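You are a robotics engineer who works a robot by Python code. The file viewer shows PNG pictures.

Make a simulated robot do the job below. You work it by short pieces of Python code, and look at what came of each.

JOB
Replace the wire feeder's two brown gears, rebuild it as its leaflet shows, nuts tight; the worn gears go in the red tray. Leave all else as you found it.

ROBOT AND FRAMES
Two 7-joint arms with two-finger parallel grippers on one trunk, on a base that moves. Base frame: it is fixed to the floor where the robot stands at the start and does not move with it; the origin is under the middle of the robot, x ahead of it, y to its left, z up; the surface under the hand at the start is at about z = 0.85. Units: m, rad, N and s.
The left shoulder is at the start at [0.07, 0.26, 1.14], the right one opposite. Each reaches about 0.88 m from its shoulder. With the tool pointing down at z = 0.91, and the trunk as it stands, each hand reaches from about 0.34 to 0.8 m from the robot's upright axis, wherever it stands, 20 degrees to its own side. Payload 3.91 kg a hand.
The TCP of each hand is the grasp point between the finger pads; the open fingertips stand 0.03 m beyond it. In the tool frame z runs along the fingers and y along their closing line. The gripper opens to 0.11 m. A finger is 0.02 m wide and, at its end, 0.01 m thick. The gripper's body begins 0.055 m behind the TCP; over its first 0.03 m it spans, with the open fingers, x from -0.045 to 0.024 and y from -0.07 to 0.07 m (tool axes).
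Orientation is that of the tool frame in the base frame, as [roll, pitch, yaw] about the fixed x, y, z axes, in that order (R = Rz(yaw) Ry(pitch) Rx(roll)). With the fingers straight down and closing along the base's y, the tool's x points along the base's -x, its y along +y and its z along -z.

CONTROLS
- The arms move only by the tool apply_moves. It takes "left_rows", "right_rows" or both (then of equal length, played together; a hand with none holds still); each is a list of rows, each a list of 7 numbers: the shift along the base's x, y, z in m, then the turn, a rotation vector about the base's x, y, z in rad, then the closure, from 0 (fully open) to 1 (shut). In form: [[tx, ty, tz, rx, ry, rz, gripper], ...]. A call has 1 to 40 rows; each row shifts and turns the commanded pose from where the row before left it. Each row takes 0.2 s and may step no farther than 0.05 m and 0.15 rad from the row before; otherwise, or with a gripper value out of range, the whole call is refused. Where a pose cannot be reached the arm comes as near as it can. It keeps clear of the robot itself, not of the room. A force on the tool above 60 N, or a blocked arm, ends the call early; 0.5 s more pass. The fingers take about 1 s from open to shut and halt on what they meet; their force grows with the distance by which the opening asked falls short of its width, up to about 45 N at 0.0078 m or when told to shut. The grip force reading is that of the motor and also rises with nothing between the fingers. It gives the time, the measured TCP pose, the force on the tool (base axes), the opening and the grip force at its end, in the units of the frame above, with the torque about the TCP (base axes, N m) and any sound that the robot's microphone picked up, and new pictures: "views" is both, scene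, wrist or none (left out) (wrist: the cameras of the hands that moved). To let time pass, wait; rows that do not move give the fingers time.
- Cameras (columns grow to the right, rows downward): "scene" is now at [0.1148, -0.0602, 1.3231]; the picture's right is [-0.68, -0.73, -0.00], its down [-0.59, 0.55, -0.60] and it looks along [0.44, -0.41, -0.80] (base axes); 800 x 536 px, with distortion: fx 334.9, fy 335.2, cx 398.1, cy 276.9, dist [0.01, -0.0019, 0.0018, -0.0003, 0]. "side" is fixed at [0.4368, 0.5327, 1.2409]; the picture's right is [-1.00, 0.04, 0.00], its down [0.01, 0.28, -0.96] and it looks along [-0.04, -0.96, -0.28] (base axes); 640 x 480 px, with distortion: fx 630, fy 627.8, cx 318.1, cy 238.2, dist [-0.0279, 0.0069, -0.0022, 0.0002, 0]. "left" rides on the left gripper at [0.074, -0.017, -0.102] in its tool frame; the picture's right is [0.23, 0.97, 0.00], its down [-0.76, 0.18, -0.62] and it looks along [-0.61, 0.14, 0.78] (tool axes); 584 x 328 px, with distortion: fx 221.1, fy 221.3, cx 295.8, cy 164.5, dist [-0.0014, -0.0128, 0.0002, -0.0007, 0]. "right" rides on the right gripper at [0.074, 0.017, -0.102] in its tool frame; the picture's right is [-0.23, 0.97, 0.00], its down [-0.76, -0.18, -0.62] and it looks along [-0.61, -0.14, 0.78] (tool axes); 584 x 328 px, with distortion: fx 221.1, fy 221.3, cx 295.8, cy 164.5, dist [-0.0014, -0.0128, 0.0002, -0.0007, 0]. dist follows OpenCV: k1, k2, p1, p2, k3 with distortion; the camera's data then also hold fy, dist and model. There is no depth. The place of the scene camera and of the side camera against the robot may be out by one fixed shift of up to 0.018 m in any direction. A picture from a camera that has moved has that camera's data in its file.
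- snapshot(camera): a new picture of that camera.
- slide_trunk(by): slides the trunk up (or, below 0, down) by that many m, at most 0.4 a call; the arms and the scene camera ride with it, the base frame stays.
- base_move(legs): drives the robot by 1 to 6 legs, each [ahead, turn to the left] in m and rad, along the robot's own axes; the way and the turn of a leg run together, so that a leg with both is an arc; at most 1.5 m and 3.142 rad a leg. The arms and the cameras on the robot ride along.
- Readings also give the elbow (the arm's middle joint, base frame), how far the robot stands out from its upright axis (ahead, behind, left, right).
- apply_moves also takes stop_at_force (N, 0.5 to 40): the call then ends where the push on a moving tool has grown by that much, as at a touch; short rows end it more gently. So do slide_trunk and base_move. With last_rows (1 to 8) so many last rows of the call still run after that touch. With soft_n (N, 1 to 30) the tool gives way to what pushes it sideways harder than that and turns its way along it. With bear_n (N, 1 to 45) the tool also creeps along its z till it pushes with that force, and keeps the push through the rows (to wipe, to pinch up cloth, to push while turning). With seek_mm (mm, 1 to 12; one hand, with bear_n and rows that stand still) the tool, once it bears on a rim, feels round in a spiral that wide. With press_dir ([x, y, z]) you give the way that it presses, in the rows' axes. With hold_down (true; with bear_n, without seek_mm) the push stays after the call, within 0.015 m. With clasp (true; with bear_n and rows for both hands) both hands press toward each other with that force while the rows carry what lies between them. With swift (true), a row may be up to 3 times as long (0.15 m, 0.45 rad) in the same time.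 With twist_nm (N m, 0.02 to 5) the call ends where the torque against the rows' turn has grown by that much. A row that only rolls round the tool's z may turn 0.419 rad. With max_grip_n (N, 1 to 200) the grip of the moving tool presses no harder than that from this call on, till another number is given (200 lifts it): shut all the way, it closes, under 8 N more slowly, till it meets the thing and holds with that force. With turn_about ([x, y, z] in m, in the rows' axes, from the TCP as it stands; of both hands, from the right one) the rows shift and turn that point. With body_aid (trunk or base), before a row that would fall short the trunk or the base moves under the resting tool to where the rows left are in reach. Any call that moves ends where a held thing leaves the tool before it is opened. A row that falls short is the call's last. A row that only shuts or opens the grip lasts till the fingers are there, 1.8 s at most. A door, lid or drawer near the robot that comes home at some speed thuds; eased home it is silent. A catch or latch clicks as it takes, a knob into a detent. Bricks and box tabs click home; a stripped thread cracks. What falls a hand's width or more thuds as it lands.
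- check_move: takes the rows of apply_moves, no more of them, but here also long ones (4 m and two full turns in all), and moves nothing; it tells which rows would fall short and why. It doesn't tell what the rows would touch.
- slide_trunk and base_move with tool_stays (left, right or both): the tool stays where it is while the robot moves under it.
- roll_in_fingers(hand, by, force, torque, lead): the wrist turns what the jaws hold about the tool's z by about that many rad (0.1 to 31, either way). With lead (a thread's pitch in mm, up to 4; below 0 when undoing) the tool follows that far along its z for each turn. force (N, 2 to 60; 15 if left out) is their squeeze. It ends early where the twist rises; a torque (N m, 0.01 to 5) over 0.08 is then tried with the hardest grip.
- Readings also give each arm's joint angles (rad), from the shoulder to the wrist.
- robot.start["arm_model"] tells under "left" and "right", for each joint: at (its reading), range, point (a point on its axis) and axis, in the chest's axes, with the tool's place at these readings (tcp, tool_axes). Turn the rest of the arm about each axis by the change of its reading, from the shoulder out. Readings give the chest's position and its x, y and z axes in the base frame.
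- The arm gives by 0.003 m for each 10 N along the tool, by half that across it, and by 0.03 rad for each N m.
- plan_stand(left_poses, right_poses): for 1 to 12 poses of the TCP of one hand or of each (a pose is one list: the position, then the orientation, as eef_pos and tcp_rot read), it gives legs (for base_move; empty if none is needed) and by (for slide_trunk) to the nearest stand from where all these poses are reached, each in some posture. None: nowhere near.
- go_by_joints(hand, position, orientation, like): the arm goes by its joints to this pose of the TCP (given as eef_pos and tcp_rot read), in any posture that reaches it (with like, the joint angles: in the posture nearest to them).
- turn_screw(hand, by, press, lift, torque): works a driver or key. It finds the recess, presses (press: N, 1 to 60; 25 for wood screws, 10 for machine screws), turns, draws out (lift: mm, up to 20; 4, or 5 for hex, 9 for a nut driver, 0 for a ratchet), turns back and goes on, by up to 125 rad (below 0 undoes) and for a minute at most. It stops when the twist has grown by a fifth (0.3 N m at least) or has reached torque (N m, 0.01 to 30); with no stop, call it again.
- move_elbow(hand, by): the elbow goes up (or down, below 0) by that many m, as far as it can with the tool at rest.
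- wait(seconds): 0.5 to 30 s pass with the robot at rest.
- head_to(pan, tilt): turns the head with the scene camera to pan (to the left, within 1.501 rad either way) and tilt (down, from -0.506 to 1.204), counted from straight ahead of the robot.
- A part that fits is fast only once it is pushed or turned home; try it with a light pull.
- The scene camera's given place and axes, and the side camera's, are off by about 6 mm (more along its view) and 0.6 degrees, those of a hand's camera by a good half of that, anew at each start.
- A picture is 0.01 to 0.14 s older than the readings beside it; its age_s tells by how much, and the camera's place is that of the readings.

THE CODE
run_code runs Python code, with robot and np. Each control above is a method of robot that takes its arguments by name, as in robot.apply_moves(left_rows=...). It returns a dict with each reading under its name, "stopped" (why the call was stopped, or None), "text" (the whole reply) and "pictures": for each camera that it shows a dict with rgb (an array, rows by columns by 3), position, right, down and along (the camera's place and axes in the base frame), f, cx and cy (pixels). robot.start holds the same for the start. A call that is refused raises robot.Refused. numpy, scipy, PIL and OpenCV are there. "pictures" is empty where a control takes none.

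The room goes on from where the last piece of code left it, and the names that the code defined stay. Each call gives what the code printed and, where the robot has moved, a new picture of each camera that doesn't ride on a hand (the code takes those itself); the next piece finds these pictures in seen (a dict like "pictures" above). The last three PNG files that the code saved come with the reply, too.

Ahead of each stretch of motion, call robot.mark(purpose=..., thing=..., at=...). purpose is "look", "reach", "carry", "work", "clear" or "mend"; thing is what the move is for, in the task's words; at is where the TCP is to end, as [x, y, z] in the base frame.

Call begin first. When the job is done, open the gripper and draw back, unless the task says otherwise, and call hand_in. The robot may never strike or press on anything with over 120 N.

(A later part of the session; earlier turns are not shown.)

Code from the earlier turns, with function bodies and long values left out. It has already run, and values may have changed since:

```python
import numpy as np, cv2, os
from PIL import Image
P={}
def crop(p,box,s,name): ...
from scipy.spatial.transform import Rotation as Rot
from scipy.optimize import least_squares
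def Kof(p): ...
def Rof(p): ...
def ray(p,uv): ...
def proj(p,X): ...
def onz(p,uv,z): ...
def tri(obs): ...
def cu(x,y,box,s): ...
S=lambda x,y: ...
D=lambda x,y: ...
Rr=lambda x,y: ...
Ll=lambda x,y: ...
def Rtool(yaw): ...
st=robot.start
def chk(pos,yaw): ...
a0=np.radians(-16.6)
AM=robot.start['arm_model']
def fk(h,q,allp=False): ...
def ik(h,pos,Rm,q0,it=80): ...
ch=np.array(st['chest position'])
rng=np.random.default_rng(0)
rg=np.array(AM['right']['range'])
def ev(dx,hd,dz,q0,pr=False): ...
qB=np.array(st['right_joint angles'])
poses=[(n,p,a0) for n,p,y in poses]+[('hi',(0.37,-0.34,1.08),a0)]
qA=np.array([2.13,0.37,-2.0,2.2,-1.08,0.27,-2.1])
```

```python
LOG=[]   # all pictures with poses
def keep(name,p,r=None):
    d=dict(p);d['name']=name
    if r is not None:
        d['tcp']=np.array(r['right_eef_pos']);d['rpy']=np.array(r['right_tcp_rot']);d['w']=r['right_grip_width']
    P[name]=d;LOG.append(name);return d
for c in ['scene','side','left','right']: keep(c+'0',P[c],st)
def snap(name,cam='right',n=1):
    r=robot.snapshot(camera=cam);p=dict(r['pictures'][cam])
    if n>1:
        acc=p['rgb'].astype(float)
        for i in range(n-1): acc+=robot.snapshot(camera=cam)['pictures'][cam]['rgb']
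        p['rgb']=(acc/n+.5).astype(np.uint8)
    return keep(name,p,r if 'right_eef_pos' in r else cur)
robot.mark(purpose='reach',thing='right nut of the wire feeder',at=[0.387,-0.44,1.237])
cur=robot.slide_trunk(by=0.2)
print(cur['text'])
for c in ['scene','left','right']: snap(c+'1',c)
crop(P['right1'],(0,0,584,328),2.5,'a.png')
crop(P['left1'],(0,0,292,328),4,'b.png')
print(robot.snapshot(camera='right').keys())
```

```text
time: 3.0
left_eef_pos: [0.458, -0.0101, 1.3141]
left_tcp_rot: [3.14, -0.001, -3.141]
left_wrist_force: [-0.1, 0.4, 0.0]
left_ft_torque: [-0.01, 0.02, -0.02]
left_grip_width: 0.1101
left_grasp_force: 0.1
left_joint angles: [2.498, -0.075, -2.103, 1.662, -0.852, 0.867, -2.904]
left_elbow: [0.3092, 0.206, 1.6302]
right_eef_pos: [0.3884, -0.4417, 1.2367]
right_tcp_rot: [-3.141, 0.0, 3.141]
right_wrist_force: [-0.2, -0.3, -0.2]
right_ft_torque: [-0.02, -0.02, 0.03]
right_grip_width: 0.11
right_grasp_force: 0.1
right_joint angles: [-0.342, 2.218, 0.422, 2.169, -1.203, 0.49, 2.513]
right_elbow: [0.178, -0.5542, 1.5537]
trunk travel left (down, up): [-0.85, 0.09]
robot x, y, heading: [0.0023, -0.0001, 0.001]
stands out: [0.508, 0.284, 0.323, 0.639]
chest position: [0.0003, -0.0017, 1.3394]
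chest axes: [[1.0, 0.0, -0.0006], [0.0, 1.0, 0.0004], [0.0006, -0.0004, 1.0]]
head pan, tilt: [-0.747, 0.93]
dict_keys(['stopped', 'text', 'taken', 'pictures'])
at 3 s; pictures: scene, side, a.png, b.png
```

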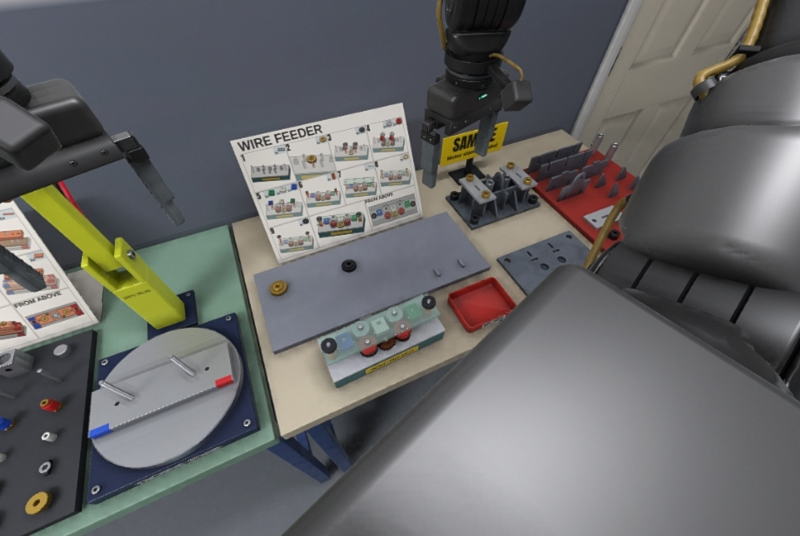

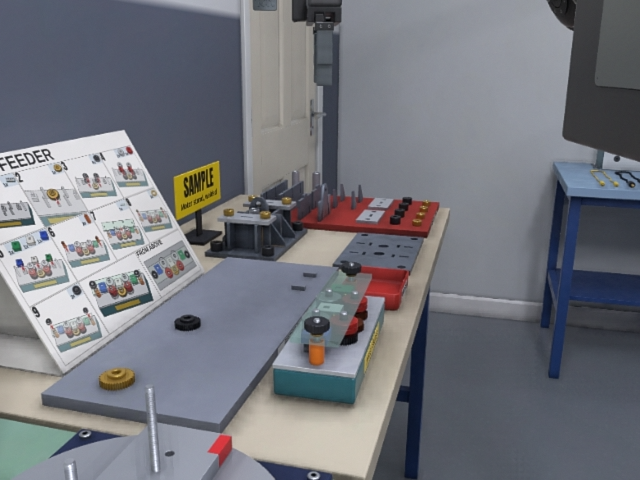

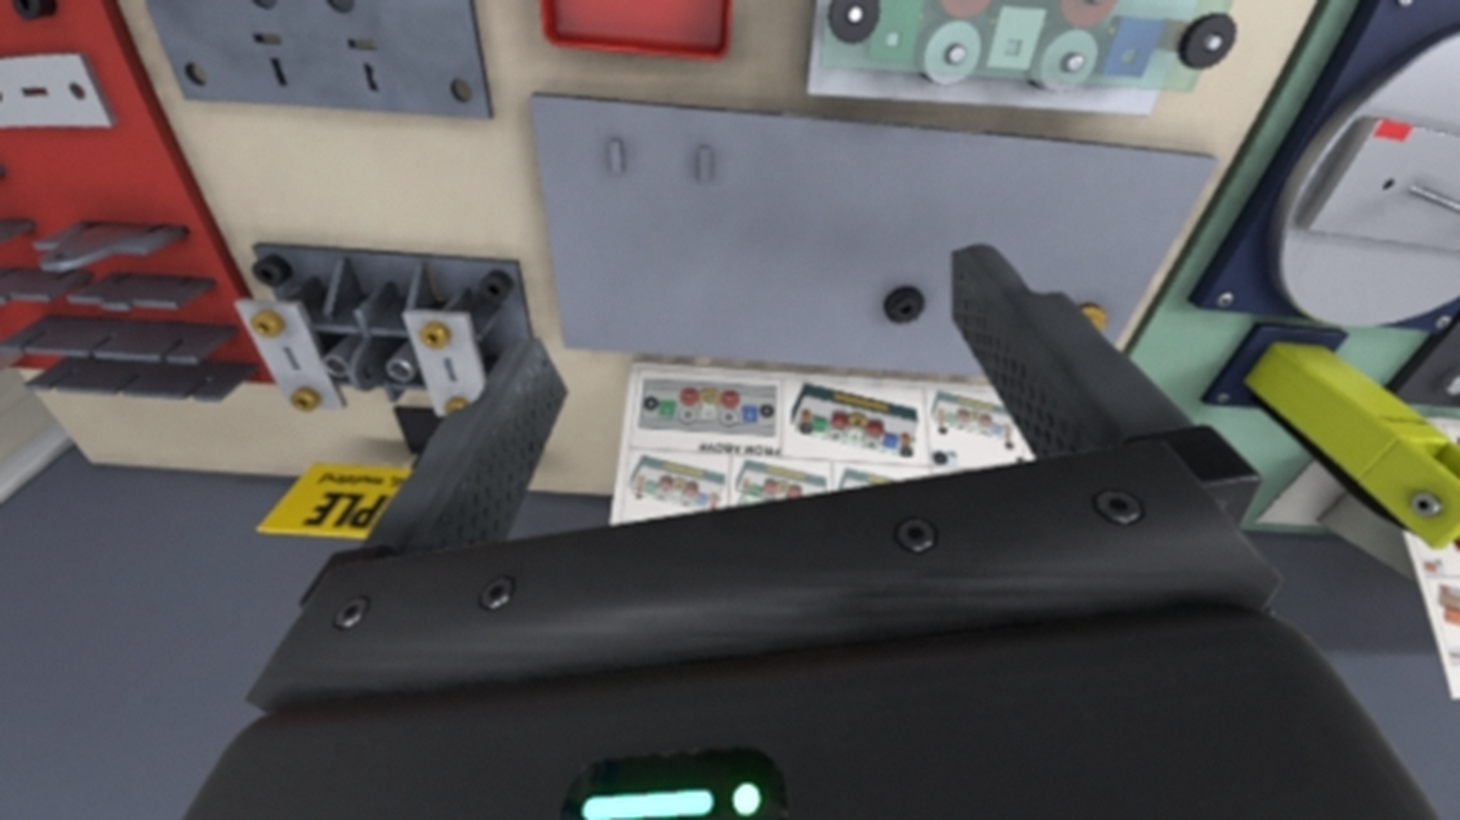

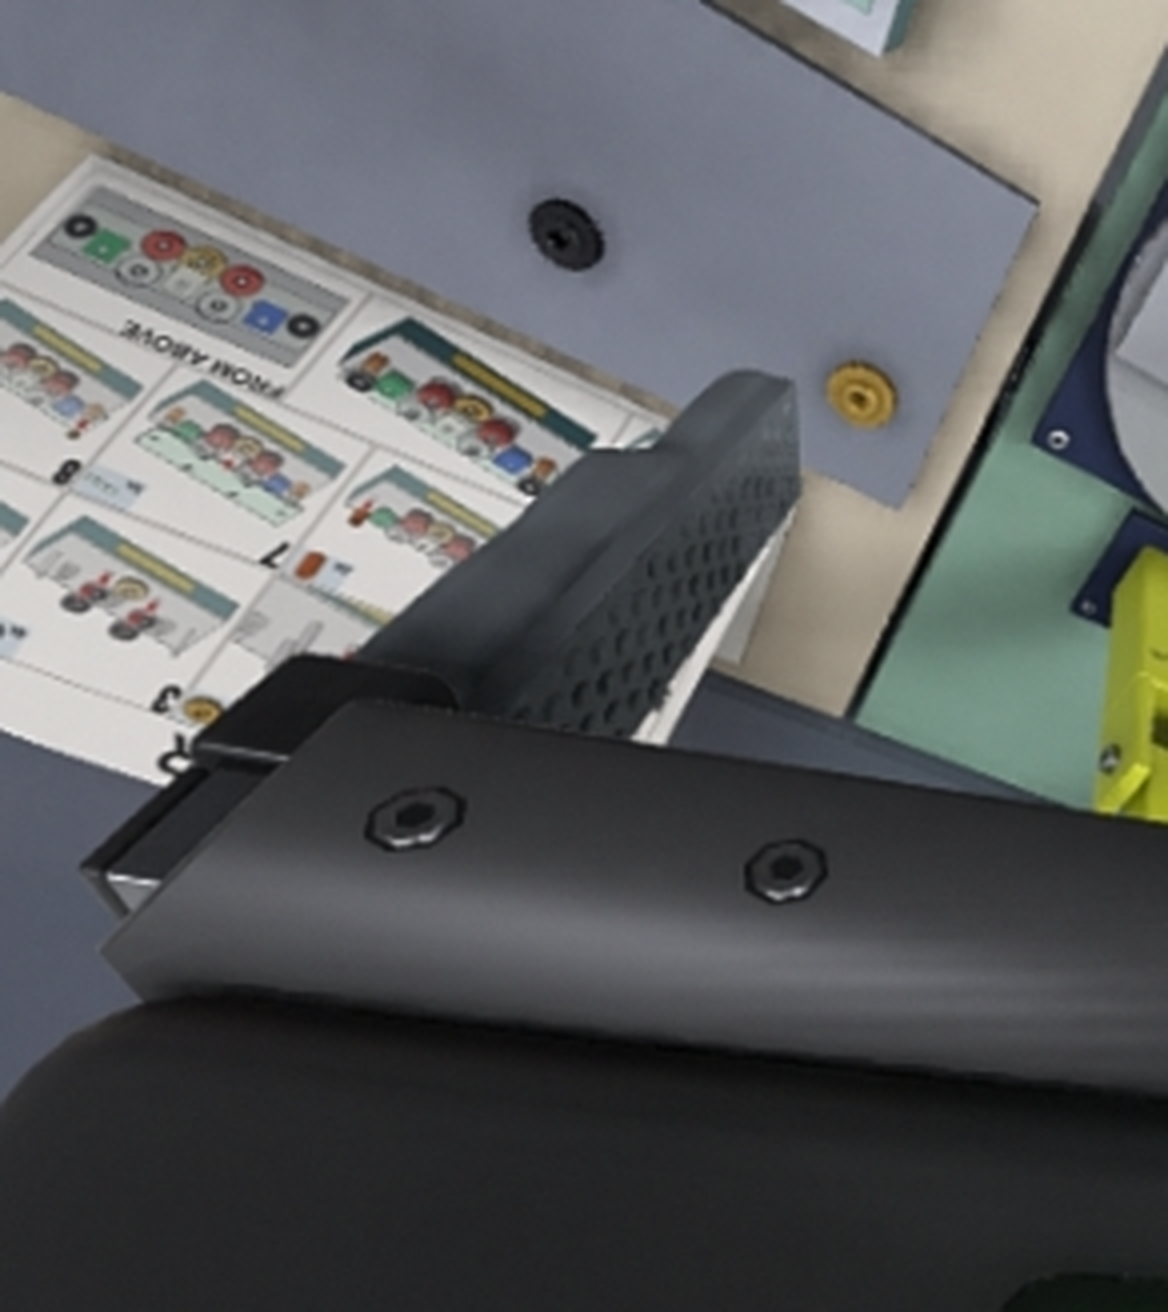

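```python
ch=np.array([0,0,1.3405])
YC=a0+np.pi/2
tgt=np.array([0.349,-0.364,1.06])
qT,e,mg,el=ik('right',tgt-ch,Rtool(YC).as_matrix(),[1.8,0.9,-2.15,2.3,-1.15,-0.1,1.7])
print(qT,e,mg,el+ch)
q0=np.array(cur['right_joint angles'])
for s in np.linspace(0,1,11):
    p,T,pts,_=fk('right',q0+(qT-q0)*s,True);print(round(s,1),p+ch,T[:,2],pts[3]+ch)
```

```text
[ 1.9603  1.0313 -2.1946  2.4264 -1.2351 -0.0802  1.6093] 1.9229626863835638e-16 0.086845143179616 [ 0.2765 -0.5717  1.4059]
0.0 [ 0.3872 -0.4404  1.2381] [-0.0007 -0.001  -1.    ] [ 0.1764 -0.5541  1.5557]
0.1 [ 0.3555 -0.4856  1.2216] [ 0.0418  0.0364 -0.9985] [ 0.122  -0.5842  1.5312]
0.2 [ 0.3281 -0.505   1.1896] [ 0.0695  0.1038 -0.9922] [ 0.083  -0.6082  1.4912]
0.3 [ 0.3115 -0.4998  1.1497] [ 0.0833  0.1883 -0.9786] [ 0.0636 -0.6256  1.4428]
0.4 [ 0.3068 -0.4747  1.1109] [ 0.0807  0.2729 -0.9587] [ 0.0651 -0.6358  1.3939]
0.5 [ 0.3107 -0.4375  1.0797] [ 0.0598  0.3393 -0.9388] [ 0.086  -0.6391  1.3524]
0.6 [ 0.3182 -0.3972  1.0587] [ 0.0246  0.3708 -0.9284] [ 0.1217 -0.6357  1.3249]
0.7 [ 0.3257 -0.3631  1.0472] [-0.0137  0.3552 -0.9347] [ 0.166  -0.6264  1.316 ]
0.8 [ 0.3324 -0.3433  1.0434] [-0.039   0.2863 -0.9574] [ 0.2113 -0.612   1.3275]
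0.9 [ 0.3397 -0.3429  1.0468] [-0.0365  0.1651 -0.9856] [ 0.2504 -0.5935  1.3585]
1.0 [ 0.349 -0.364  1.06 ] [-0.  0. -1.] [ 0.2765 -0.5717  1.4059]
at 3 s; pictures: none, as the robot has not moved
```

```python
tgt=np.array([0.349,-0.364,1.045])
qT,e,mg,el=ik('right',tgt-ch,Rtool(YC).as_matrix(),qT)
robot.mark(purpose='reach',thing='right nut of the wire feeder',at=[0.349,-0.362,0.96])
cur=robot.go_by_joints(hand='right',position=tgt.tolist(),orientation=Rtool(YC).as_euler('xyz').tolist(),like=qT.tolist())
print(cur['text'])
p=snap('r2');print({k:v for k,v in p.items() if k!='rgb'})
crop(p,(0,0,584,328),2.5,'a.png')
crop(p,(200,40,400,230),6,'b.png')
```

```text
time: 7.8
left_eef_pos: [0.4564, -0.0097, 1.3158]
left_tcp_rot: [3.14, 0.001, -3.141]
left_wrist_force: [0.2, -0.9, 0.2]
left_ft_torque: [-0.01, -0.05, -0.04]
left_grip_width: 0.1101
left_grasp_force: 0.0
left_joint angles: [2.491, -0.072, -2.094, 1.663, -0.866, 0.859, -2.908]
left_elbow: [0.3078, 0.2056, 1.6326]
right_eef_pos: [0.3489, -0.365, 1.0453]
right_tcp_rot: [-3.141, 0.003, -1.86]
right_wrist_force: [-0.4, -0.2, -0.4]
right_ft_torque: [-0.02, 0.03, 0.04]
right_grip_width: 0.11
right_grasp_force: 0.0
right_joint angles: [1.85, 1.049, -2.112, 2.409, -1.267, -0.124, 1.592]
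right_elbow: [0.2771, -0.5738, 1.3849]
trunk travel left (down, up): [-0.85, 0.09]
robot x, y, heading: [0.0023, -0.0001, 0.001]
stands out: [0.507, 0.284, 0.323, 0.649]
chest position: [0.0004, -0.0005, 1.3407]
chest axes: [[1.0, 0.0, -0.0001], [0.0, 1.0, 0.0003], [0.0001, -0.0003, 1.0]]
head pan, tilt: [-0.747, 0.93]
{'position': array([ 0.3108, -0.4311,  1.1472]), 'right': array([-0.8689,  0.4951, -0.0005]), 'down': array([0.3861, 0.6782, 0.6253]), 'along': array([ 0.3099,  0.5431, -0.7804]), 'f': 221.1, 'cx': 295.8, 'cy': 164.5, 'fy': 221.3, 'dist': array([-0.0014, -0.0128,  0.0002, -0.0007,  0.    ]), 'model': 'radial', 'age_s': 0.118, 'name': 'r2', 'tcp': array([ 0.3489, -0.365 ,  1.0453]), 'rpy': array([-3.141,  0.003, -1.86 ]), 'w': 0.11}
at 8 s; pictures: scene, side, a.png, b.png
```

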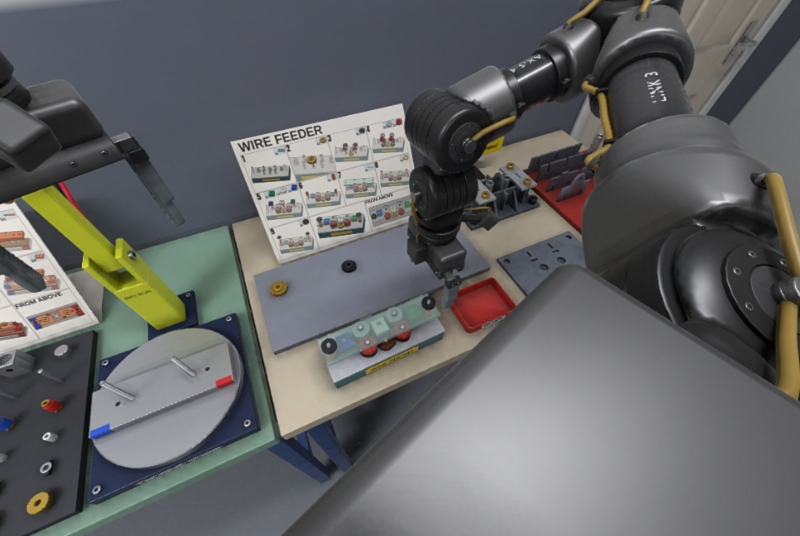

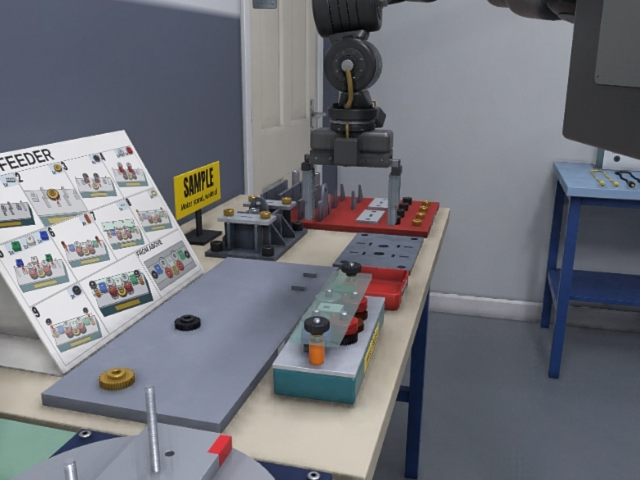

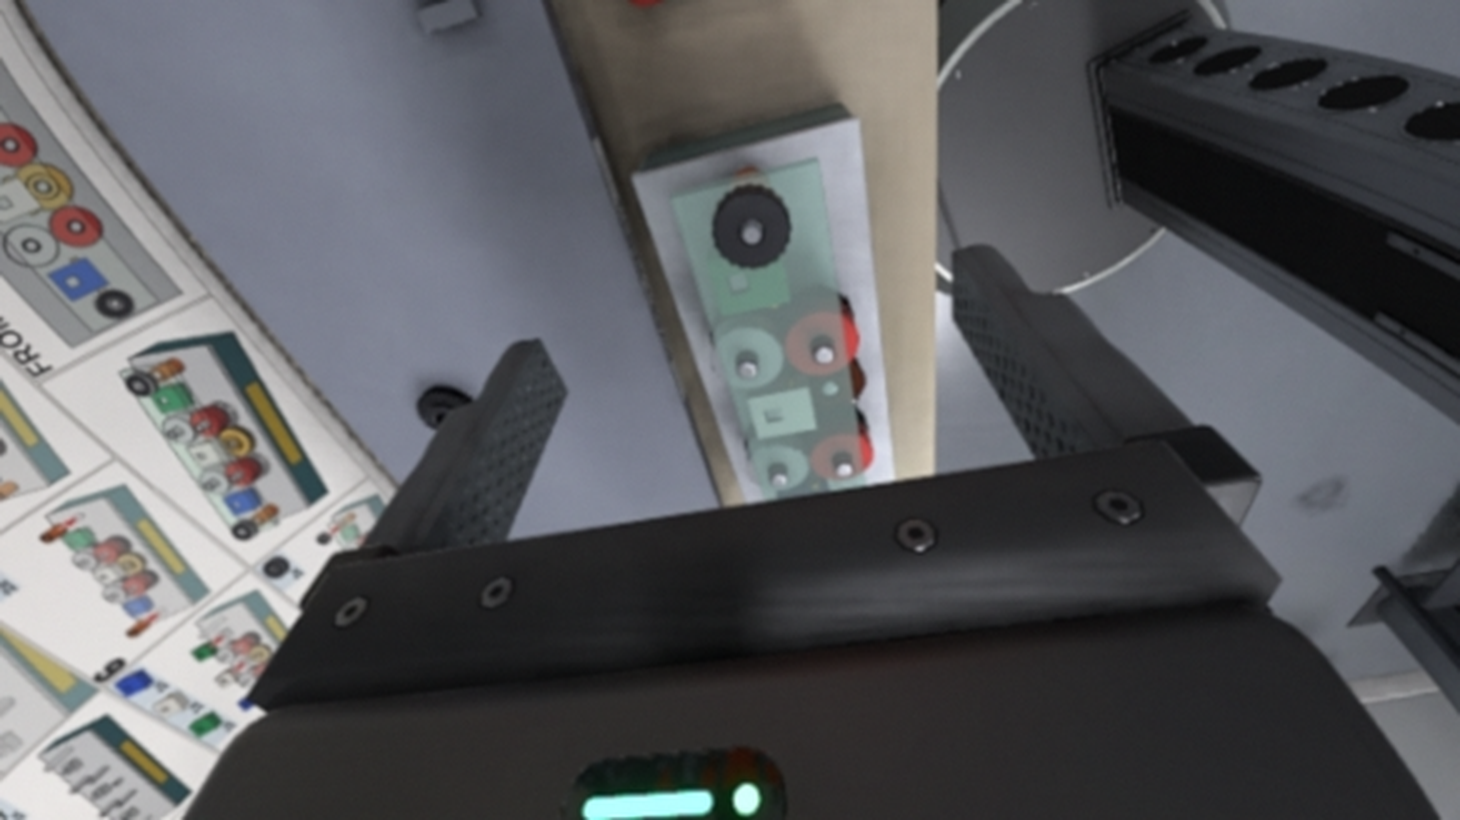

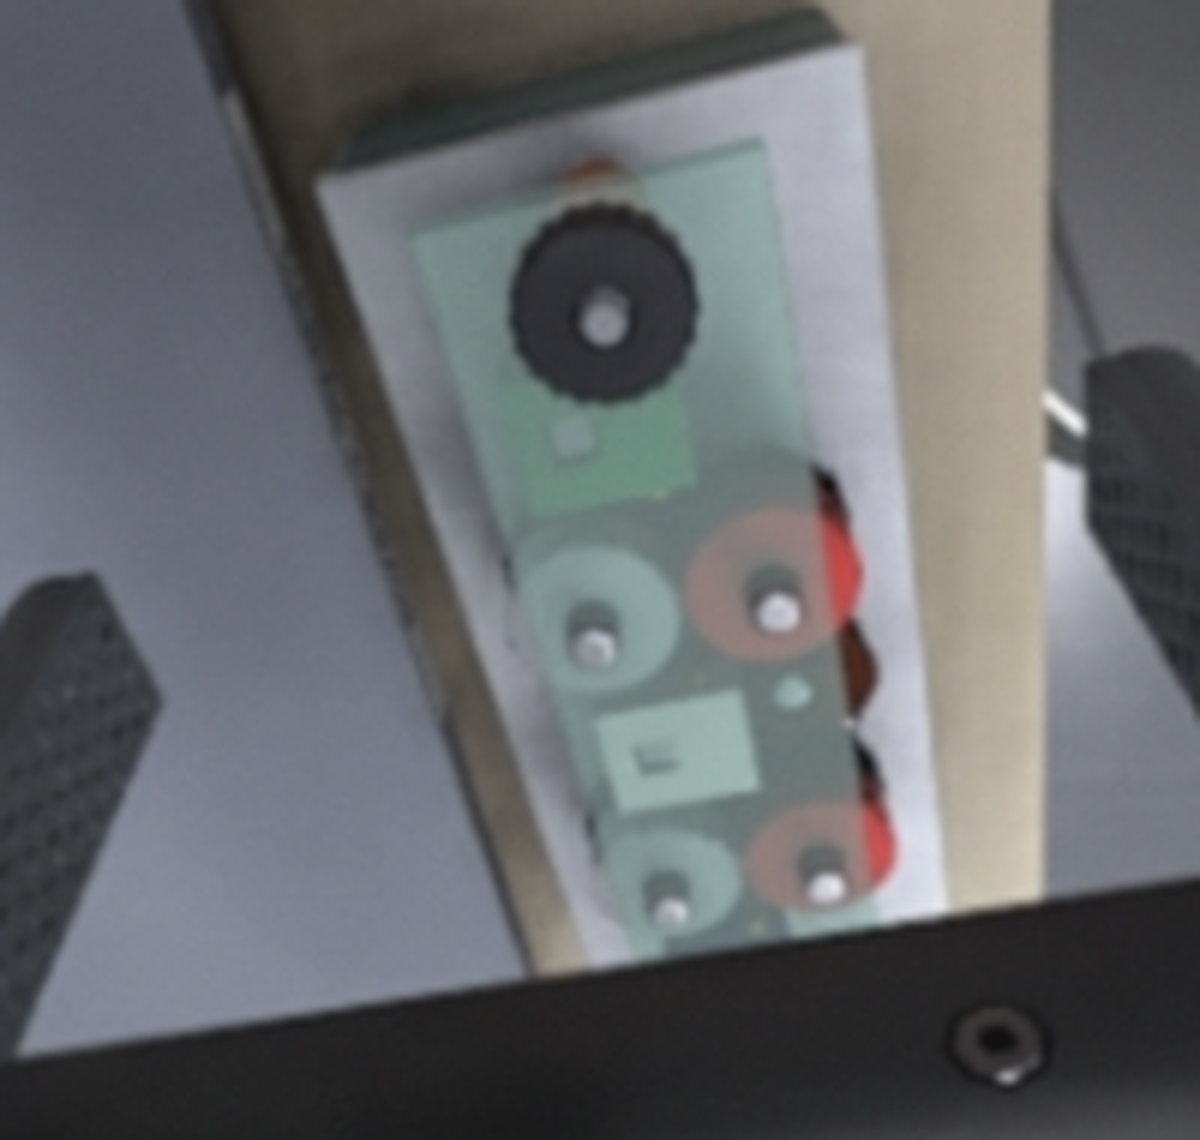

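```python
from PIL import ImageDraw
for n in ['right0','right1','r2']:
    p=P[n];Rt=Rot.from_euler('xyz',p['rpy']).as_matrix()
    print(n,Rt.T@(p['position']-p['tcp']),(Rof(p)@Rt).ravel())
def view(p,box,s,name,pts=None,lines=None,gam=1.0,grid=10):
    im=p['rgb'] if isinstance(p,dict) else p
    if gam!=1: im=(255*(im/255.)**gam).astype(np.uint8)
    im=Image.fromarray(im).crop(box);im=im.resize((int(im.width*s),int(im.height*s)),Image.BICUBIC)
    d=ImageDraw.Draw(im)
    f=lambda uv:((uv[0]+.5-box[0])*s,(uv[1]+.5-box[1])*s)
    if grid:
        for x in range(-(-box[0]//grid)*grid,box[2],grid):
            X=f((x,0))[0];d.line([X,0,X,8],fill=(255,255,0));d.text((X+2,8),str(x),fill=(255,255,0))
        for y in range(-(-box[1]//grid)*grid,box[3],grid):
            Y=f((0,y))[1];d.line([0,Y,8,Y],fill=(255,255,0));d.text((10,Y-5),str(y),fill=(255,255,0))
    for uv in (pts if pts is not None else []):
        x,y=f(uv);d.line([x-4,y,x+4,y],fill=(0,255,0));d.line([x,y-4,x,y+4],fill=(0,255,0))
    for L in (lines or []):
        d.line([f(uv) for uv in L],fill=(255,0,255),width=1)
    if name: im.save(name)
    return im
def tile(ims,name,cols=None):
    cols=cols or len(ims);w=max(i.width for i in ims);h=max(i.height for i in ims)
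    o=Image.new('RGB',(w*cols,h*(-(-len(ims)//cols))))
    for k,i in enumerate(ims):o.paste(i,((k%cols)*w,(k//cols)*h))
    o.save(name)
p=P['r2'];Rt=Rot.from_euler('xyz',p['rpy']).as_matrix()
def fing(w):
    L=[]
    for s in (-1,1):
        L.append([(0.01,s*w/2,-0.02),(0.01,s*w/2,0.03),(-0.01,s*w/2,0.03),(-0.01,s*w/2,-0.02)])
        L.append([(0.01,s*w/2,0.03),(0.01,s*(w/2+.01),0.03),(0.01,s*(w/2+.01),0.0)])
    return L
ims=[]
for n in ['right0','r2']:
    p=P[n];Rt=Rot.from_euler('xyz',p['rpy']).as_matrix()
    L=[proj(p,np.array(l)@Rt.T+p['tcp']) for l in fing(0.11)]
    ims+=[view(p,(160,125,240,195),8,None,lines=L,gam=.7),view(p,(365,85,445,155),8,None,lines=L,gam=.7)]
tile(ims,'a.png',2)
```

```text
right0 [ 0.0732  0.018  -0.1026] [-0.2272  0.9738 -0.0005 -0.7618 -0.178  -0.6229 -0.6067 -0.1412  0.7823]
right1 [ 0.0743  0.0194 -0.102 ] [-0.2284  0.9736 -0.003  -0.7611 -0.1805 -0.623  -0.607  -0.14    0.7822]
r2 [ 0.0739  0.0176 -0.1021] [-0.2267  0.974   0.0006 -0.762  -0.177  -0.6229 -0.6066 -0.1417  0.7823]
at 8 s; pictures: a.png
```

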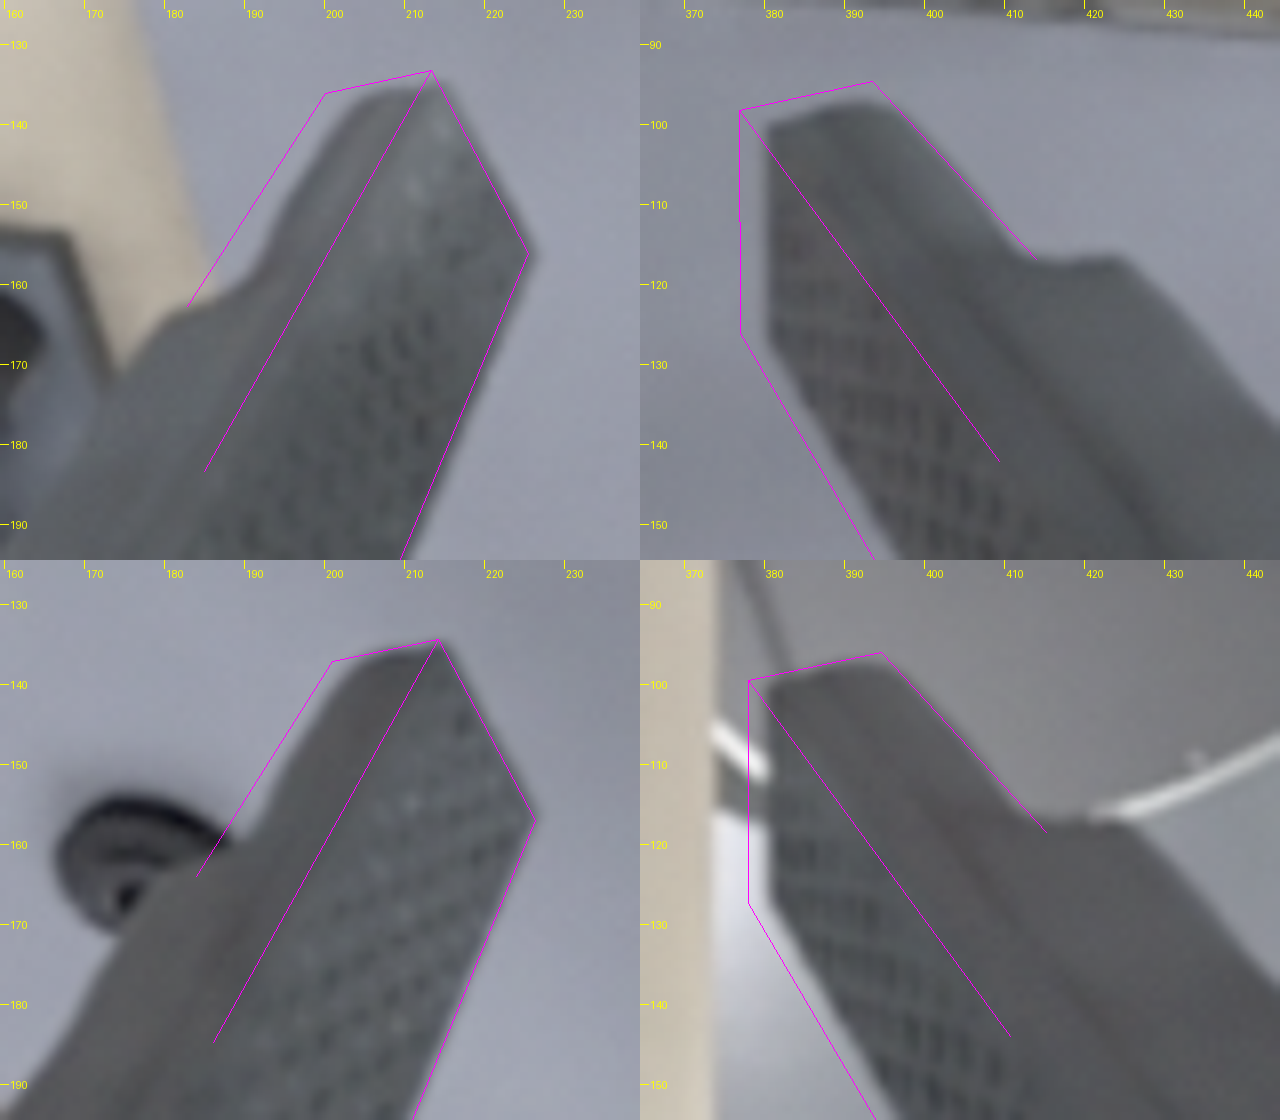

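```python
for n in ['left0','left1','right0','right1','r2','scene0','scene1']: print(n,P[n]['position'],P[n]['right'],P[n]['along'])
for c in ['left','scene','right','right']:
    r=robot.snapshot(camera=c);p=r['pictures'][c];print(c,p['position'],p['right'],p['along'])
print(r['text'],r['taken'])
print(os.listdir('.'))
tile([view(P['right0'],(330,0,584,110),5,None),view(P['right1'],(300,0,554,110),5,None)],'a.png',1)
view(P['r2'],(240,35,370,210),7,'b.png')
```

```text
left0 [ 0.3843 -0.0283  1.2164] [-0.2275  0.9737  0.0004] [ 0.607   0.1422 -0.7818]
left1 [ 0.384  -0.0295  1.4154] [-0.2257  0.9742  0.0029] [ 0.6056  0.1427 -0.7829]
right0 [ 0.3141 -0.4222  1.1396] [ 0.2278  0.9737 -0.0001] [ 0.6066 -0.142  -0.7822]
right1 [ 0.3141 -0.4222  1.3387] [0.229  0.9734 0.0025] [ 0.6069 -0.1408 -0.7822]
r2 [ 0.3108 -0.4311  1.1472] [-0.8689  0.4951 -0.0005] [ 0.3099  0.5431 -0.7804]
scene0 [ 0.1148 -0.0602  1.3231] [-0.6799 -0.7333 -0.0001] [ 0.4384 -0.4065 -0.8016]
scene1 [ 0.1156 -0.0605  1.5224] [-0.6799 -0.7333  0.0001] [ 0.438  -0.4063 -0.8019]
left [ 0.3829 -0.0277  1.4169] [-0.2264  0.9741  0.0002] [ 0.6062  0.1411 -0.7827]
scene [ 0.1148 -0.0604  1.5246] [-0.68   -0.7333 -0.0002] [ 0.4385 -0.4064 -0.8016]
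right [ 0.3108 -0.4311  1.1472] [-0.8689  0.4951 -0.0005] [ 0.3099  0.5431 -0.7804]
right [ 0.3108 -0.4311  1.1472] [-0.8689  0.4951 -0.0005] [ 0.3099  0.5431 -0.7804]
taken 
['now.json', '.link', 'left0.png', '.new', 'a.png', '.mark', 'c.png', 'side0.png', '.shown', 'right0.png', 'scene0.png', 'printed.txt', 'pics', 'b.png']
at 8 s; pictures: a.png, b.png
```

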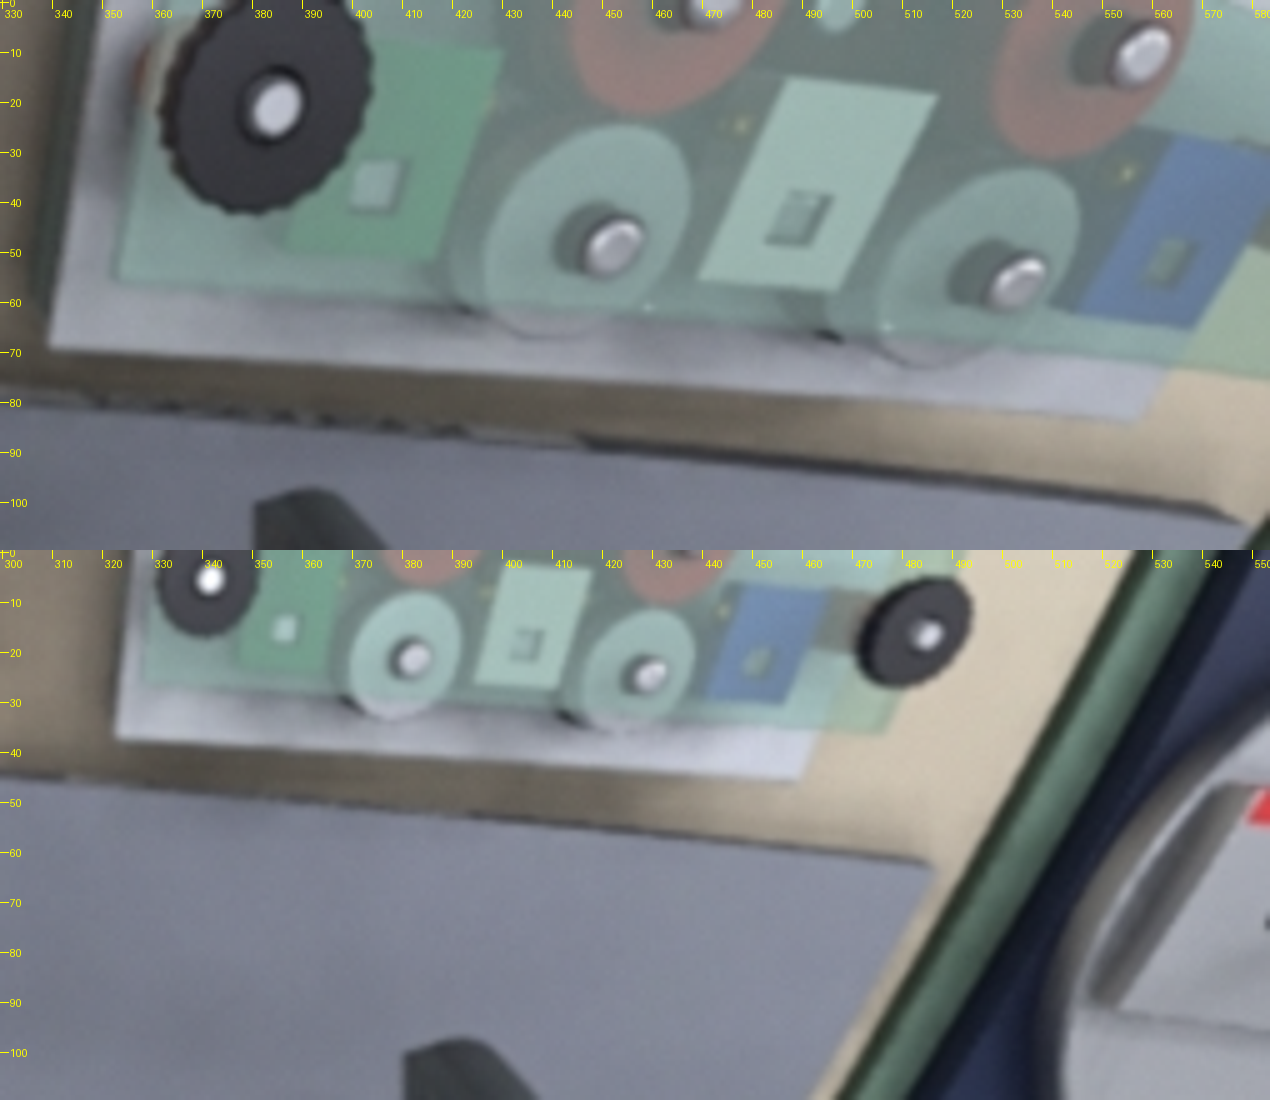

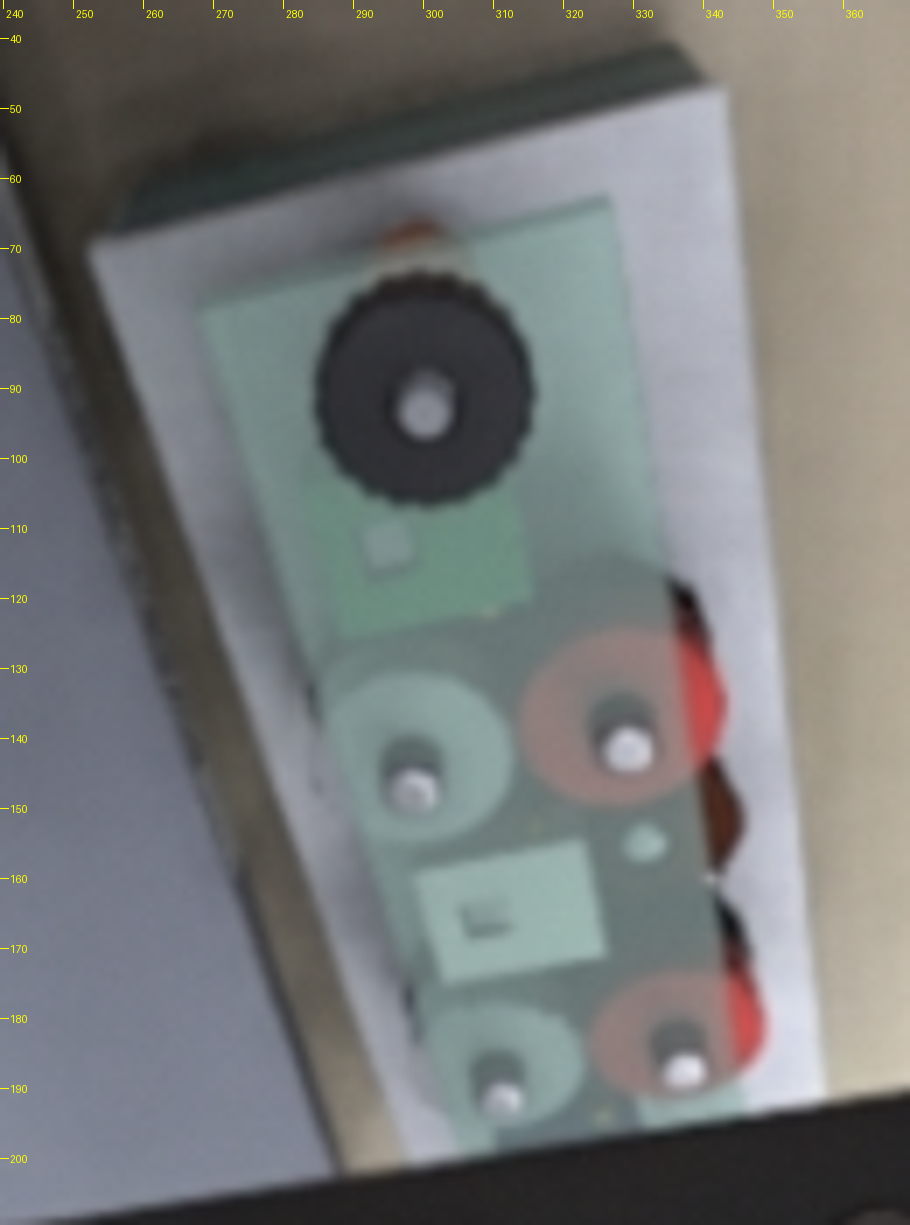

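```python
OBS={}  # pic -> {pt:(uv,sigma)}
def add(pic,box,s,d,sig=0.4,dy=0,dx=0):
    for k,(x,y) in d.items(): OBS.setdefault(pic,{})[k]=(cu(x-dx,y-dy,box,s),sig)
add('right0',(330,0),5,dict(studR=(277,107),BR=(614,247),BL=(1019,283),FL=(1145,55),cBR=(49,348),cBL=(1140,421),vBR=(117,284),wFR=(789,76),wFL=(938,94),wBL=(836,291),wBR=(697,279)))
add('right1',(300,0),5,dict(studR=(210,580),studL=(928,635),BR=(414,659),BL=(651,675),cBR=(115,739),cBL=(799,779),vBL=(885,734),wFR=(501,563),wFL=(594,568),wBL=(558,688),wBR=(474,684),mFL=(935,866)),dy=550)
add('r2',(240,35),7,dict(studR=(425,413),BR=(415,793),FR=(628,749),BL=(503,1099),FL=(685,1071),pin=(645,843),cBR=(88,248),cFR=(724,90),vBR=(200,312),vFR=(611,209),wBR=(414,876),wFR=(585,841),wFL=(607,955),wBL=(445,984)))
add('scene0',(280,210),7,dict(studL=(173,497),studR=(1107,151),BL=(481,370),BR=(793,254),FL=(542,488),FR=(866,364),pin=(712,495),cFL=(228,858),cFR=(1255,428),wBL=(580,343),wBR=(690,303),wFR=(744,397),wFL=(634,444),vFR=(1218,268),vBL=(92,470)),sig=0.6)
add('side0',(250,240),7,dict(studL=(467,561),studR=(711,168),BL=(464,495),BR=(555,355),FL=(659,511),FR=(737,370),cFL=(740,945),cFR=(945,402),cBL=(160,872),vFR=(853,238),wBR=(497,437),wFR=(657,452),wFL=(640,505)),sig=0.7)
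add('scene0',(210,140),4,dict(mFL=(110,640),mFR=(1207,264),mBR=(984,37),mBL=(37,298),black=(507,243),brass=(149,339)),sig=0.7)
add('right0',(150,0),6,dict(mFR=(66,405),rib2=(408,618),rib1=(738,645)),sig=0.6)
add('right1',(0,0),2.5,dict(mFR=(531,97),mBR=(563,347),rib2=(615,158),rib1=(704,165),black=(906,308)),sig=0.7)
add('scene0',(210,140),4,dict(rib1=(945,284),rib2=(1064,245)),sig=0.7)
add('side0',(250,240),7,dict(rib1=(338,328),rib2=(420,238)),sig=0.8)
add('side0',(0,120),5,dict(black=(940,985),brass=(583,1252)),sig=0.8)
FING=[(0.11,-1,1,(214.8,134.8)),(0.11,-1,-1,(226.6,156.6)),(0.11,1,1,(380.3,100.2)),(0.11,1,-1,(380.3,127.0))]
E0p=np.array([0.074,0.0175,-0.1021]);_M=np.array([[-0.2273,0.9738,0],[-0.7618,-0.178,-0.6229],[-0.6067,-0.1415,0.7823]]);_U,_,_V=np.linalg.svd(_M);E0R=_U@_V
def pj(p,Rc,c,X):
    Xc=(np.atleast_2d(X)-c)@Rc.T;x=Xc[:,0]/Xc[:,2];y=Xc[:,1]/Xc[:,2];r2=x*x+y*y;k1,k2,p1,p2,k3=p['dist']
    g=1+k1*r2+k2*r2*r2
    return np.c_[p['f']*(x*g+2*p1*x*y+p2*(r2+2*x*x))+p['cx'],p['fy']*(y*g+p1*(r2+2*y*y)+2*p2*x*y)+p['cy']]
rvm=lambda v:cv2.Rodrigues(np.array(v,float))[0]
mrv=lambda M:cv2.Rodrigues(M)[0].ravel()
CMD={'r2':(tgt.copy(),Rtool(YC).as_matrix())}
def ishand(n): return P[n]['f']<300 and not n.startswith('left')
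def toolprior(n):
    p=P[n];R1=Rot.from_euler('xyz',p['rpy']).as_matrix();R2=Rof(p).T@E0R
    t=[p['tcp'],p['position']-R2@E0p];Rs=[R1,R2]
    Rm=Rot.from_matrix(np.array(Rs)).mean().as_matrix()
    return np.mean(t,0),Rm
PT={};CAL={};PRI=[]
def BA(verbose=True):
    pics=list(OBS);cnt={}
    for n in pics:
        for k in OBS[n]:cnt[k]=cnt.get(k,0)+1
    names=[k for k in cnt if cnt[k]>=2]
    for k in names:
        if k not in PT: PT[k]=tri([(C(n),OBS[n][k][0]) for n in pics if k in OBS[n]])[0]
    ix={k:i for i,k in enumerate(names)};pr={n:toolprior(n) if ishand(n) else (P[n]['position'],Rof(P[n])) for n in pics}
    ob={n:([ix[k] for k in OBS[n] if k in ix],np.array([OBS[n][k][0] for k in OBS[n] if k in ix]),np.array([OBS[n][k][1] for k in OBS[n] if k in ix])) for n in pics}
    def un(x):
        E=x[:6];fz=x[6:8];D=x[8:8+6*len(pics)].reshape(-1,6);X=x[8+6*len(pics):].reshape(-1,3);return E,fz,D,X
    def cam(n,E,d):
        t,Rm=pr[n]
        if ishand(n):
            Rt=rvm(d[3:])@Rm;tt=t+d[:3];return rvm(E[3:])@E0R@Rt.T,tt+Rt@(E0p+E[:3]),tt,Rt
        return rvm(d[3:])@Rm,t+d[:3],None,None
    def res(x):
        E,fz,D,X=un(x);r=[E[:3]/0.002,E[3:]/0.004,fz/0.0004]
        for w,s,sx,uv in FING:
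            r.append((pj(P['r2'],rvm(E[3:])@E0R,E0p+E[:3],[sx*(0.01+fz[0]),s*w/2,0.03+fz[1]])[0]-uv)/0.3)
        for n,d in zip(pics,D):
            r+= [d[:3]/0.0005,d[3:]/0.001] if ishand(n) else [d[:3]/0.008,d[3:]/0.008]
            Rc,c,_,_=cam(n,E,d);i,uv,sg=ob[n]
            r.append(((pj(P[n],Rc,c,X[i])-uv)/sg[:,None]).ravel())
        g={k:X[ix[k]] for k in names}
        for f in PRI: r.append(np.atleast_1d(f(g)))
        return np.concatenate(r)
    x0=np.r_[CAL.get('E',np.zeros(6)),CAL.get('fz',np.zeros(2)),np.concatenate([CAL.get(('d',n),np.zeros(6)) for n in pics]),np.concatenate([PT[k] for k in names])]
    s=least_squares(res,x0,loss='soft_l1',f_scale=1.5,x_scale=1e-3,max_nfev=30)
    E,fz,D,X=un(s.x);CAL['E']=E;CAL['fz']=fz
    cov=np.linalg.inv(s.jac.T@s.jac);sd=un(np.sqrt(np.diag(cov)))
    for k in names:PT[k]=X[ix[k]]
    for n,d in zip(pics,D):
        CAL[('d',n)]=d;CAL[('cam',n)]=cam(n,E,d)
    if verbose:
        print('cost',round(s.cost,1),'n',len(s.fun)-len(x0),'E',E*1e3,'sd',sd[0]*1e3,'fz',fz*1e3)
        for n,d in zip(pics,D):
            Rc,c,_,_=cam(n,E,d);i,uv,sg=ob[n];e=pj(P[n],Rc,c,X[i])-uv
            print(n,(d*1e3).round(1),'rms',np.sqrt((e**2).mean()).round(2),[(names[j],ee.round(1).tolist()) for j,ee in zip(i,e) if np.abs(ee).max()>1.0])
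        if verbose is True:
            for k in names:print(k,PT[k],(sd[3][ix[k]]*1e3).round(1))
def C(n):
    p=dict(P[n])
    if ('cam',n) in CAL: Rc,c,tt,Rt=CAL[('cam',n)]
    elif ishand(n):
        tt,Rt=toolprior(n);E=CAL.get('E',np.zeros(6));Rc=rvm(E[3:])@E0R@Rt.T;c=tt+Rt@(E0p+E[:3])
    elif n.startswith('side') and ('cam','side0') in CAL: Rc,c,tt,Rt=CAL[('cam','side0')]
    elif n.startswith('scene') and ('d','scene0') in CAL:
        d=CAL[('d','scene0')];Rc=rvm(d[3:])@Rof(p);c=p['position']+d[:3];tt=Rt=None
    else: return p
    p.update(position=c,right=Rc[0],down=Rc[1],along=Rc[2],tt=tt,Rt=Rt);return p
def lev(*ks): return lambda g:[(g[k][2]-g[ks[0]][2])/0.0002 for k in ks[1:]]
PRI=[lev('studR','studL'),lev('BR','BL','FR','FL'),lev('cBR','cBL','cFR','cFL'),lev('wFR','wFL','wBL','wBR'),lev('vBR','vBL','vFR'),lev('mFL','mFR','mBR'),lev('rib1','rib2')]
BA()
```

```text
cost 18.0 n 116 E [-1.0427 -0.5971  1.0735 -2.7131  1.8822  3.5531] sd [0.3551 0.4207 0.4879 2.1407 2.4993 1.5505] fz [-0.4532 -0.0368]
right0 [-0.1  0.3 -0.1 -0.2  0.   0.1] rms 0.12 []
right1 [-0.2  0.2  0.1  0.3  0.2 -0.4] rms 0.25 []
r2 [ 0.3 -0.6 -0.1 -0.1 -0.2  0.2] rms 0.14 []
scene0 [-2.9 -2.4  3.2 -2.6  1.8  6.5] rms 0.22 []
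side0 [-3.5 -9.8 -1.5 -2.3 -5.3  7.6] rms 0.31 [('wFL', [-1.3, 0.3])]
studR [ 0.3465 -0.3636  0.946 ] [0.5 0.6 1.5]
BR [ 0.383  -0.3008  0.928 ] [0.6 0.9 1.5]
BL [ 0.4037 -0.2272  0.928 ] [0.8 1.3 1.5]
FL [ 0.3688 -0.2169  0.9281] [0.7 1.4 1.5]
cBR [ 0.3896 -0.3938  0.8909] [0.7 0.6 1.7]
cBL [ 0.4575 -0.1516  0.8909] [1.1 1.8 1.7]
vBR [ 0.3701 -0.3851  0.9281] [0.6 0.6 1.7]
wFR [ 0.3644 -0.2706  0.9182] [0.6 1.1 1.5]
wFL [ 0.3718 -0.2437  0.9182] [0.7 1.2 1.5]
wBL [ 0.4028 -0.2526  0.9182] [0.8 1.2 1.5]
wBR [ 0.3953 -0.279   0.9182] [0.7 1.  1.5]
mFR [ 0.348  -0.597   0.8609] [0.9 1.7 2.4]
rib2 [ 0.403  -0.548   0.8661] [1.  1.3 2.2]
rib1 [ 0.4246 -0.4806  0.8661] [1.1 1.  2.2]
studL [ 0.4059 -0.1542  0.946 ] [0.9 1.6 1.5]
vBL [ 0.437  -0.1494  0.9282] [1.1 1.7 1.7]
mFL [ 0.513  -0.0719  0.8609] [1.6 2.3 2.4]
mBR [ 0.5611 -0.6657  0.8609] [2.3 2.4 2.4]
black [ 0.5862 -0.3298  0.8765] [1.9 1.6 2.3]
FR [ 0.3478 -0.2908  0.928 ] [0.6 1.  1.5]
pin [ 0.3579 -0.2537  0.9033] [0.8 1.3 1.9]
cFR [ 0.2939 -0.3658  0.8909] [0.6 0.7 1.7]
vFR [ 0.3149 -0.3693  0.9281] [0.6 0.7 1.7]
cFL [ 0.3621 -0.1247  0.8908] [1.1 1.9 1.7]
brass [ 0.6447 -0.1636  0.878 ] [2.5 2.5 2.5]
at 8 s; pictures: none, as the robot has not moved
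```

```python
cmd={'p':tgt.copy(),'R':Rtool(YC),'g':0.0}
gw=lambda w:float(np.clip(1-w/0.11,0,1))
def mkrows(wps,v=0.035,w=0.13,blend=0.02,tail=0):
    # wps: list of (pos, yaw or Rot or None, grip or None); flowing path with eased ends
    Ps=[cmd['p']];Rs=[cmd['R']];Gs=[cmd['g']]
    for pos,y,g in wps:
        Ps.append(np.array(pos,float));Rs.append(Rs[-1] if y is None else (y if isinstance(y,Rot) else Rtool(y)));Gs.append(Gs[-1] if g is None else g)
    T=[0]
    for i in range(1,len(Ps)):
        T.append(T[-1]+max(np.linalg.norm(Ps[i]-Ps[i-1])/v,(Rs[i]*Rs[i-1].inv()).magnitude()/w,abs(Gs[i]-Gs[i-1])/0.2,0.3))
    T=np.array(T);tot=T[-1];n=int(np.ceil(tot+1.5))
    t=np.arange(n+1)/n;a=min(0.5,1.5/n)
    s=np.where(t<a,t*t/(2*a),np.where(t>1-a,1-a-(1-t)**2/(2*a),t-a/2))/(1-a)*tot
    rows=[];pp=Ps[0];Rp=Rs[0]
    for sk in s[1:]:
        i=min(np.searchsorted(T,sk-1e-9),len(T)-1);i=max(i,1);f=np.clip((sk-T[i-1])/(T[i]-T[i-1]),0,1)
        pk=Ps[i-1]+f*(Ps[i]-Ps[i-1]);Rk=Rot.from_rotvec(f*(Rs[i]*Rs[i-1].inv()).as_rotvec())*Rs[i-1];gk=Gs[i-1]+f*(Gs[i]-Gs[i-1])
        rows.append([*map(float,pk-pp),*map(float,(Rk*Rp.inv()).as_rotvec()),float(gk)]);pp=pk;Rp=Rk
    rows+=[[0,0,0,0,0,0,float(Gs[-1])]]*tail
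    return rows,Ps[-1],Rs[-1],Gs[-1]
def brief(r):
    R=Rot.from_euler('xyz',r['right_tcp_rot']);y=(R*Rtool(0).inv()).as_rotvec()
    print('t',r['time'],'stop',r['stopped'],'p',r['right_eef_pos'],'yaw',round(np.degrees(yawof(r)),1),'tilt',R.as_matrix()[:2,2].round(3),'F',r['right_wrist_force'],'T',r['right_ft_torque'],'w',r['right_grip_width'],'gf',r['right_grasp_force'],'q',r['right_joint angles'])
    known=('time','left_','right_','trunk','robot x','stands','chest','head')
    for l in r['text'].split('\n'):
        if not l.startswith(known) and l.strip(): print('  >',l)
def yawof(r): return (r['right_tcp_rot'][2]-np.pi+0.3)%(2*np.pi)-0.3
def go(wps,v=0.035,w=0.13,tail=0,check=True,**kw):
    global cur
    rows,p,R,g=mkrows(wps,v,w,tail=tail)
    if check:
        t=robot.check_move(right_rows=rows)['text']
        if 'every row is in reach' not in t: raise Exception(t)
    cur=robot.apply_moves(right_rows=rows,**kw);brief(cur)
    if cur['stopped'] or 'bear_n' in kw or 'soft_n' in kw: cmd.update(p=np.array(cur['right_eef_pos']),R=R,g=g)
    else: cmd.update(p=p,R=R,g=g)
    return cur
YC=np.radians(74.2)
robot.mark(purpose='reach',thing='right nut of the wire feeder',at=[0.3465,-0.3636,0.965])
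go([((0.3465,-0.3636,1.0),YC,gw(0.05)),((0.3465,-0.3636,0.965),YC,gw(0.042))],v=0.025)
p=snap('r3');snap('side3','side')
view(p,(230,90,380,230),7,'a.png',pts=[proj(C('r3'),PT[k]) for k in ['studR','vBR','vFR','cBR','cFR','FR','BR']],gam=.8)
view(P['side3'],(310,220,400,300),10,'b.png')
```

```text
t 9.8 stop None p [0.3479, -0.3642, 0.9652] yaw 74.1 tilt [-0.005 -0.001] F [0.5, 0.1, -0.5] T [-0.01, 0.01, -0.02] w 0.0422 gf 0.1 q [1.604, 1.014, -2.136, 2.274, -1.136, -0.319, 1.461]
  > right joints allow a turn about the tool's z of: [1.396, -4.363]
at 10 s; pictures: scene, side, a.png, b.png
```

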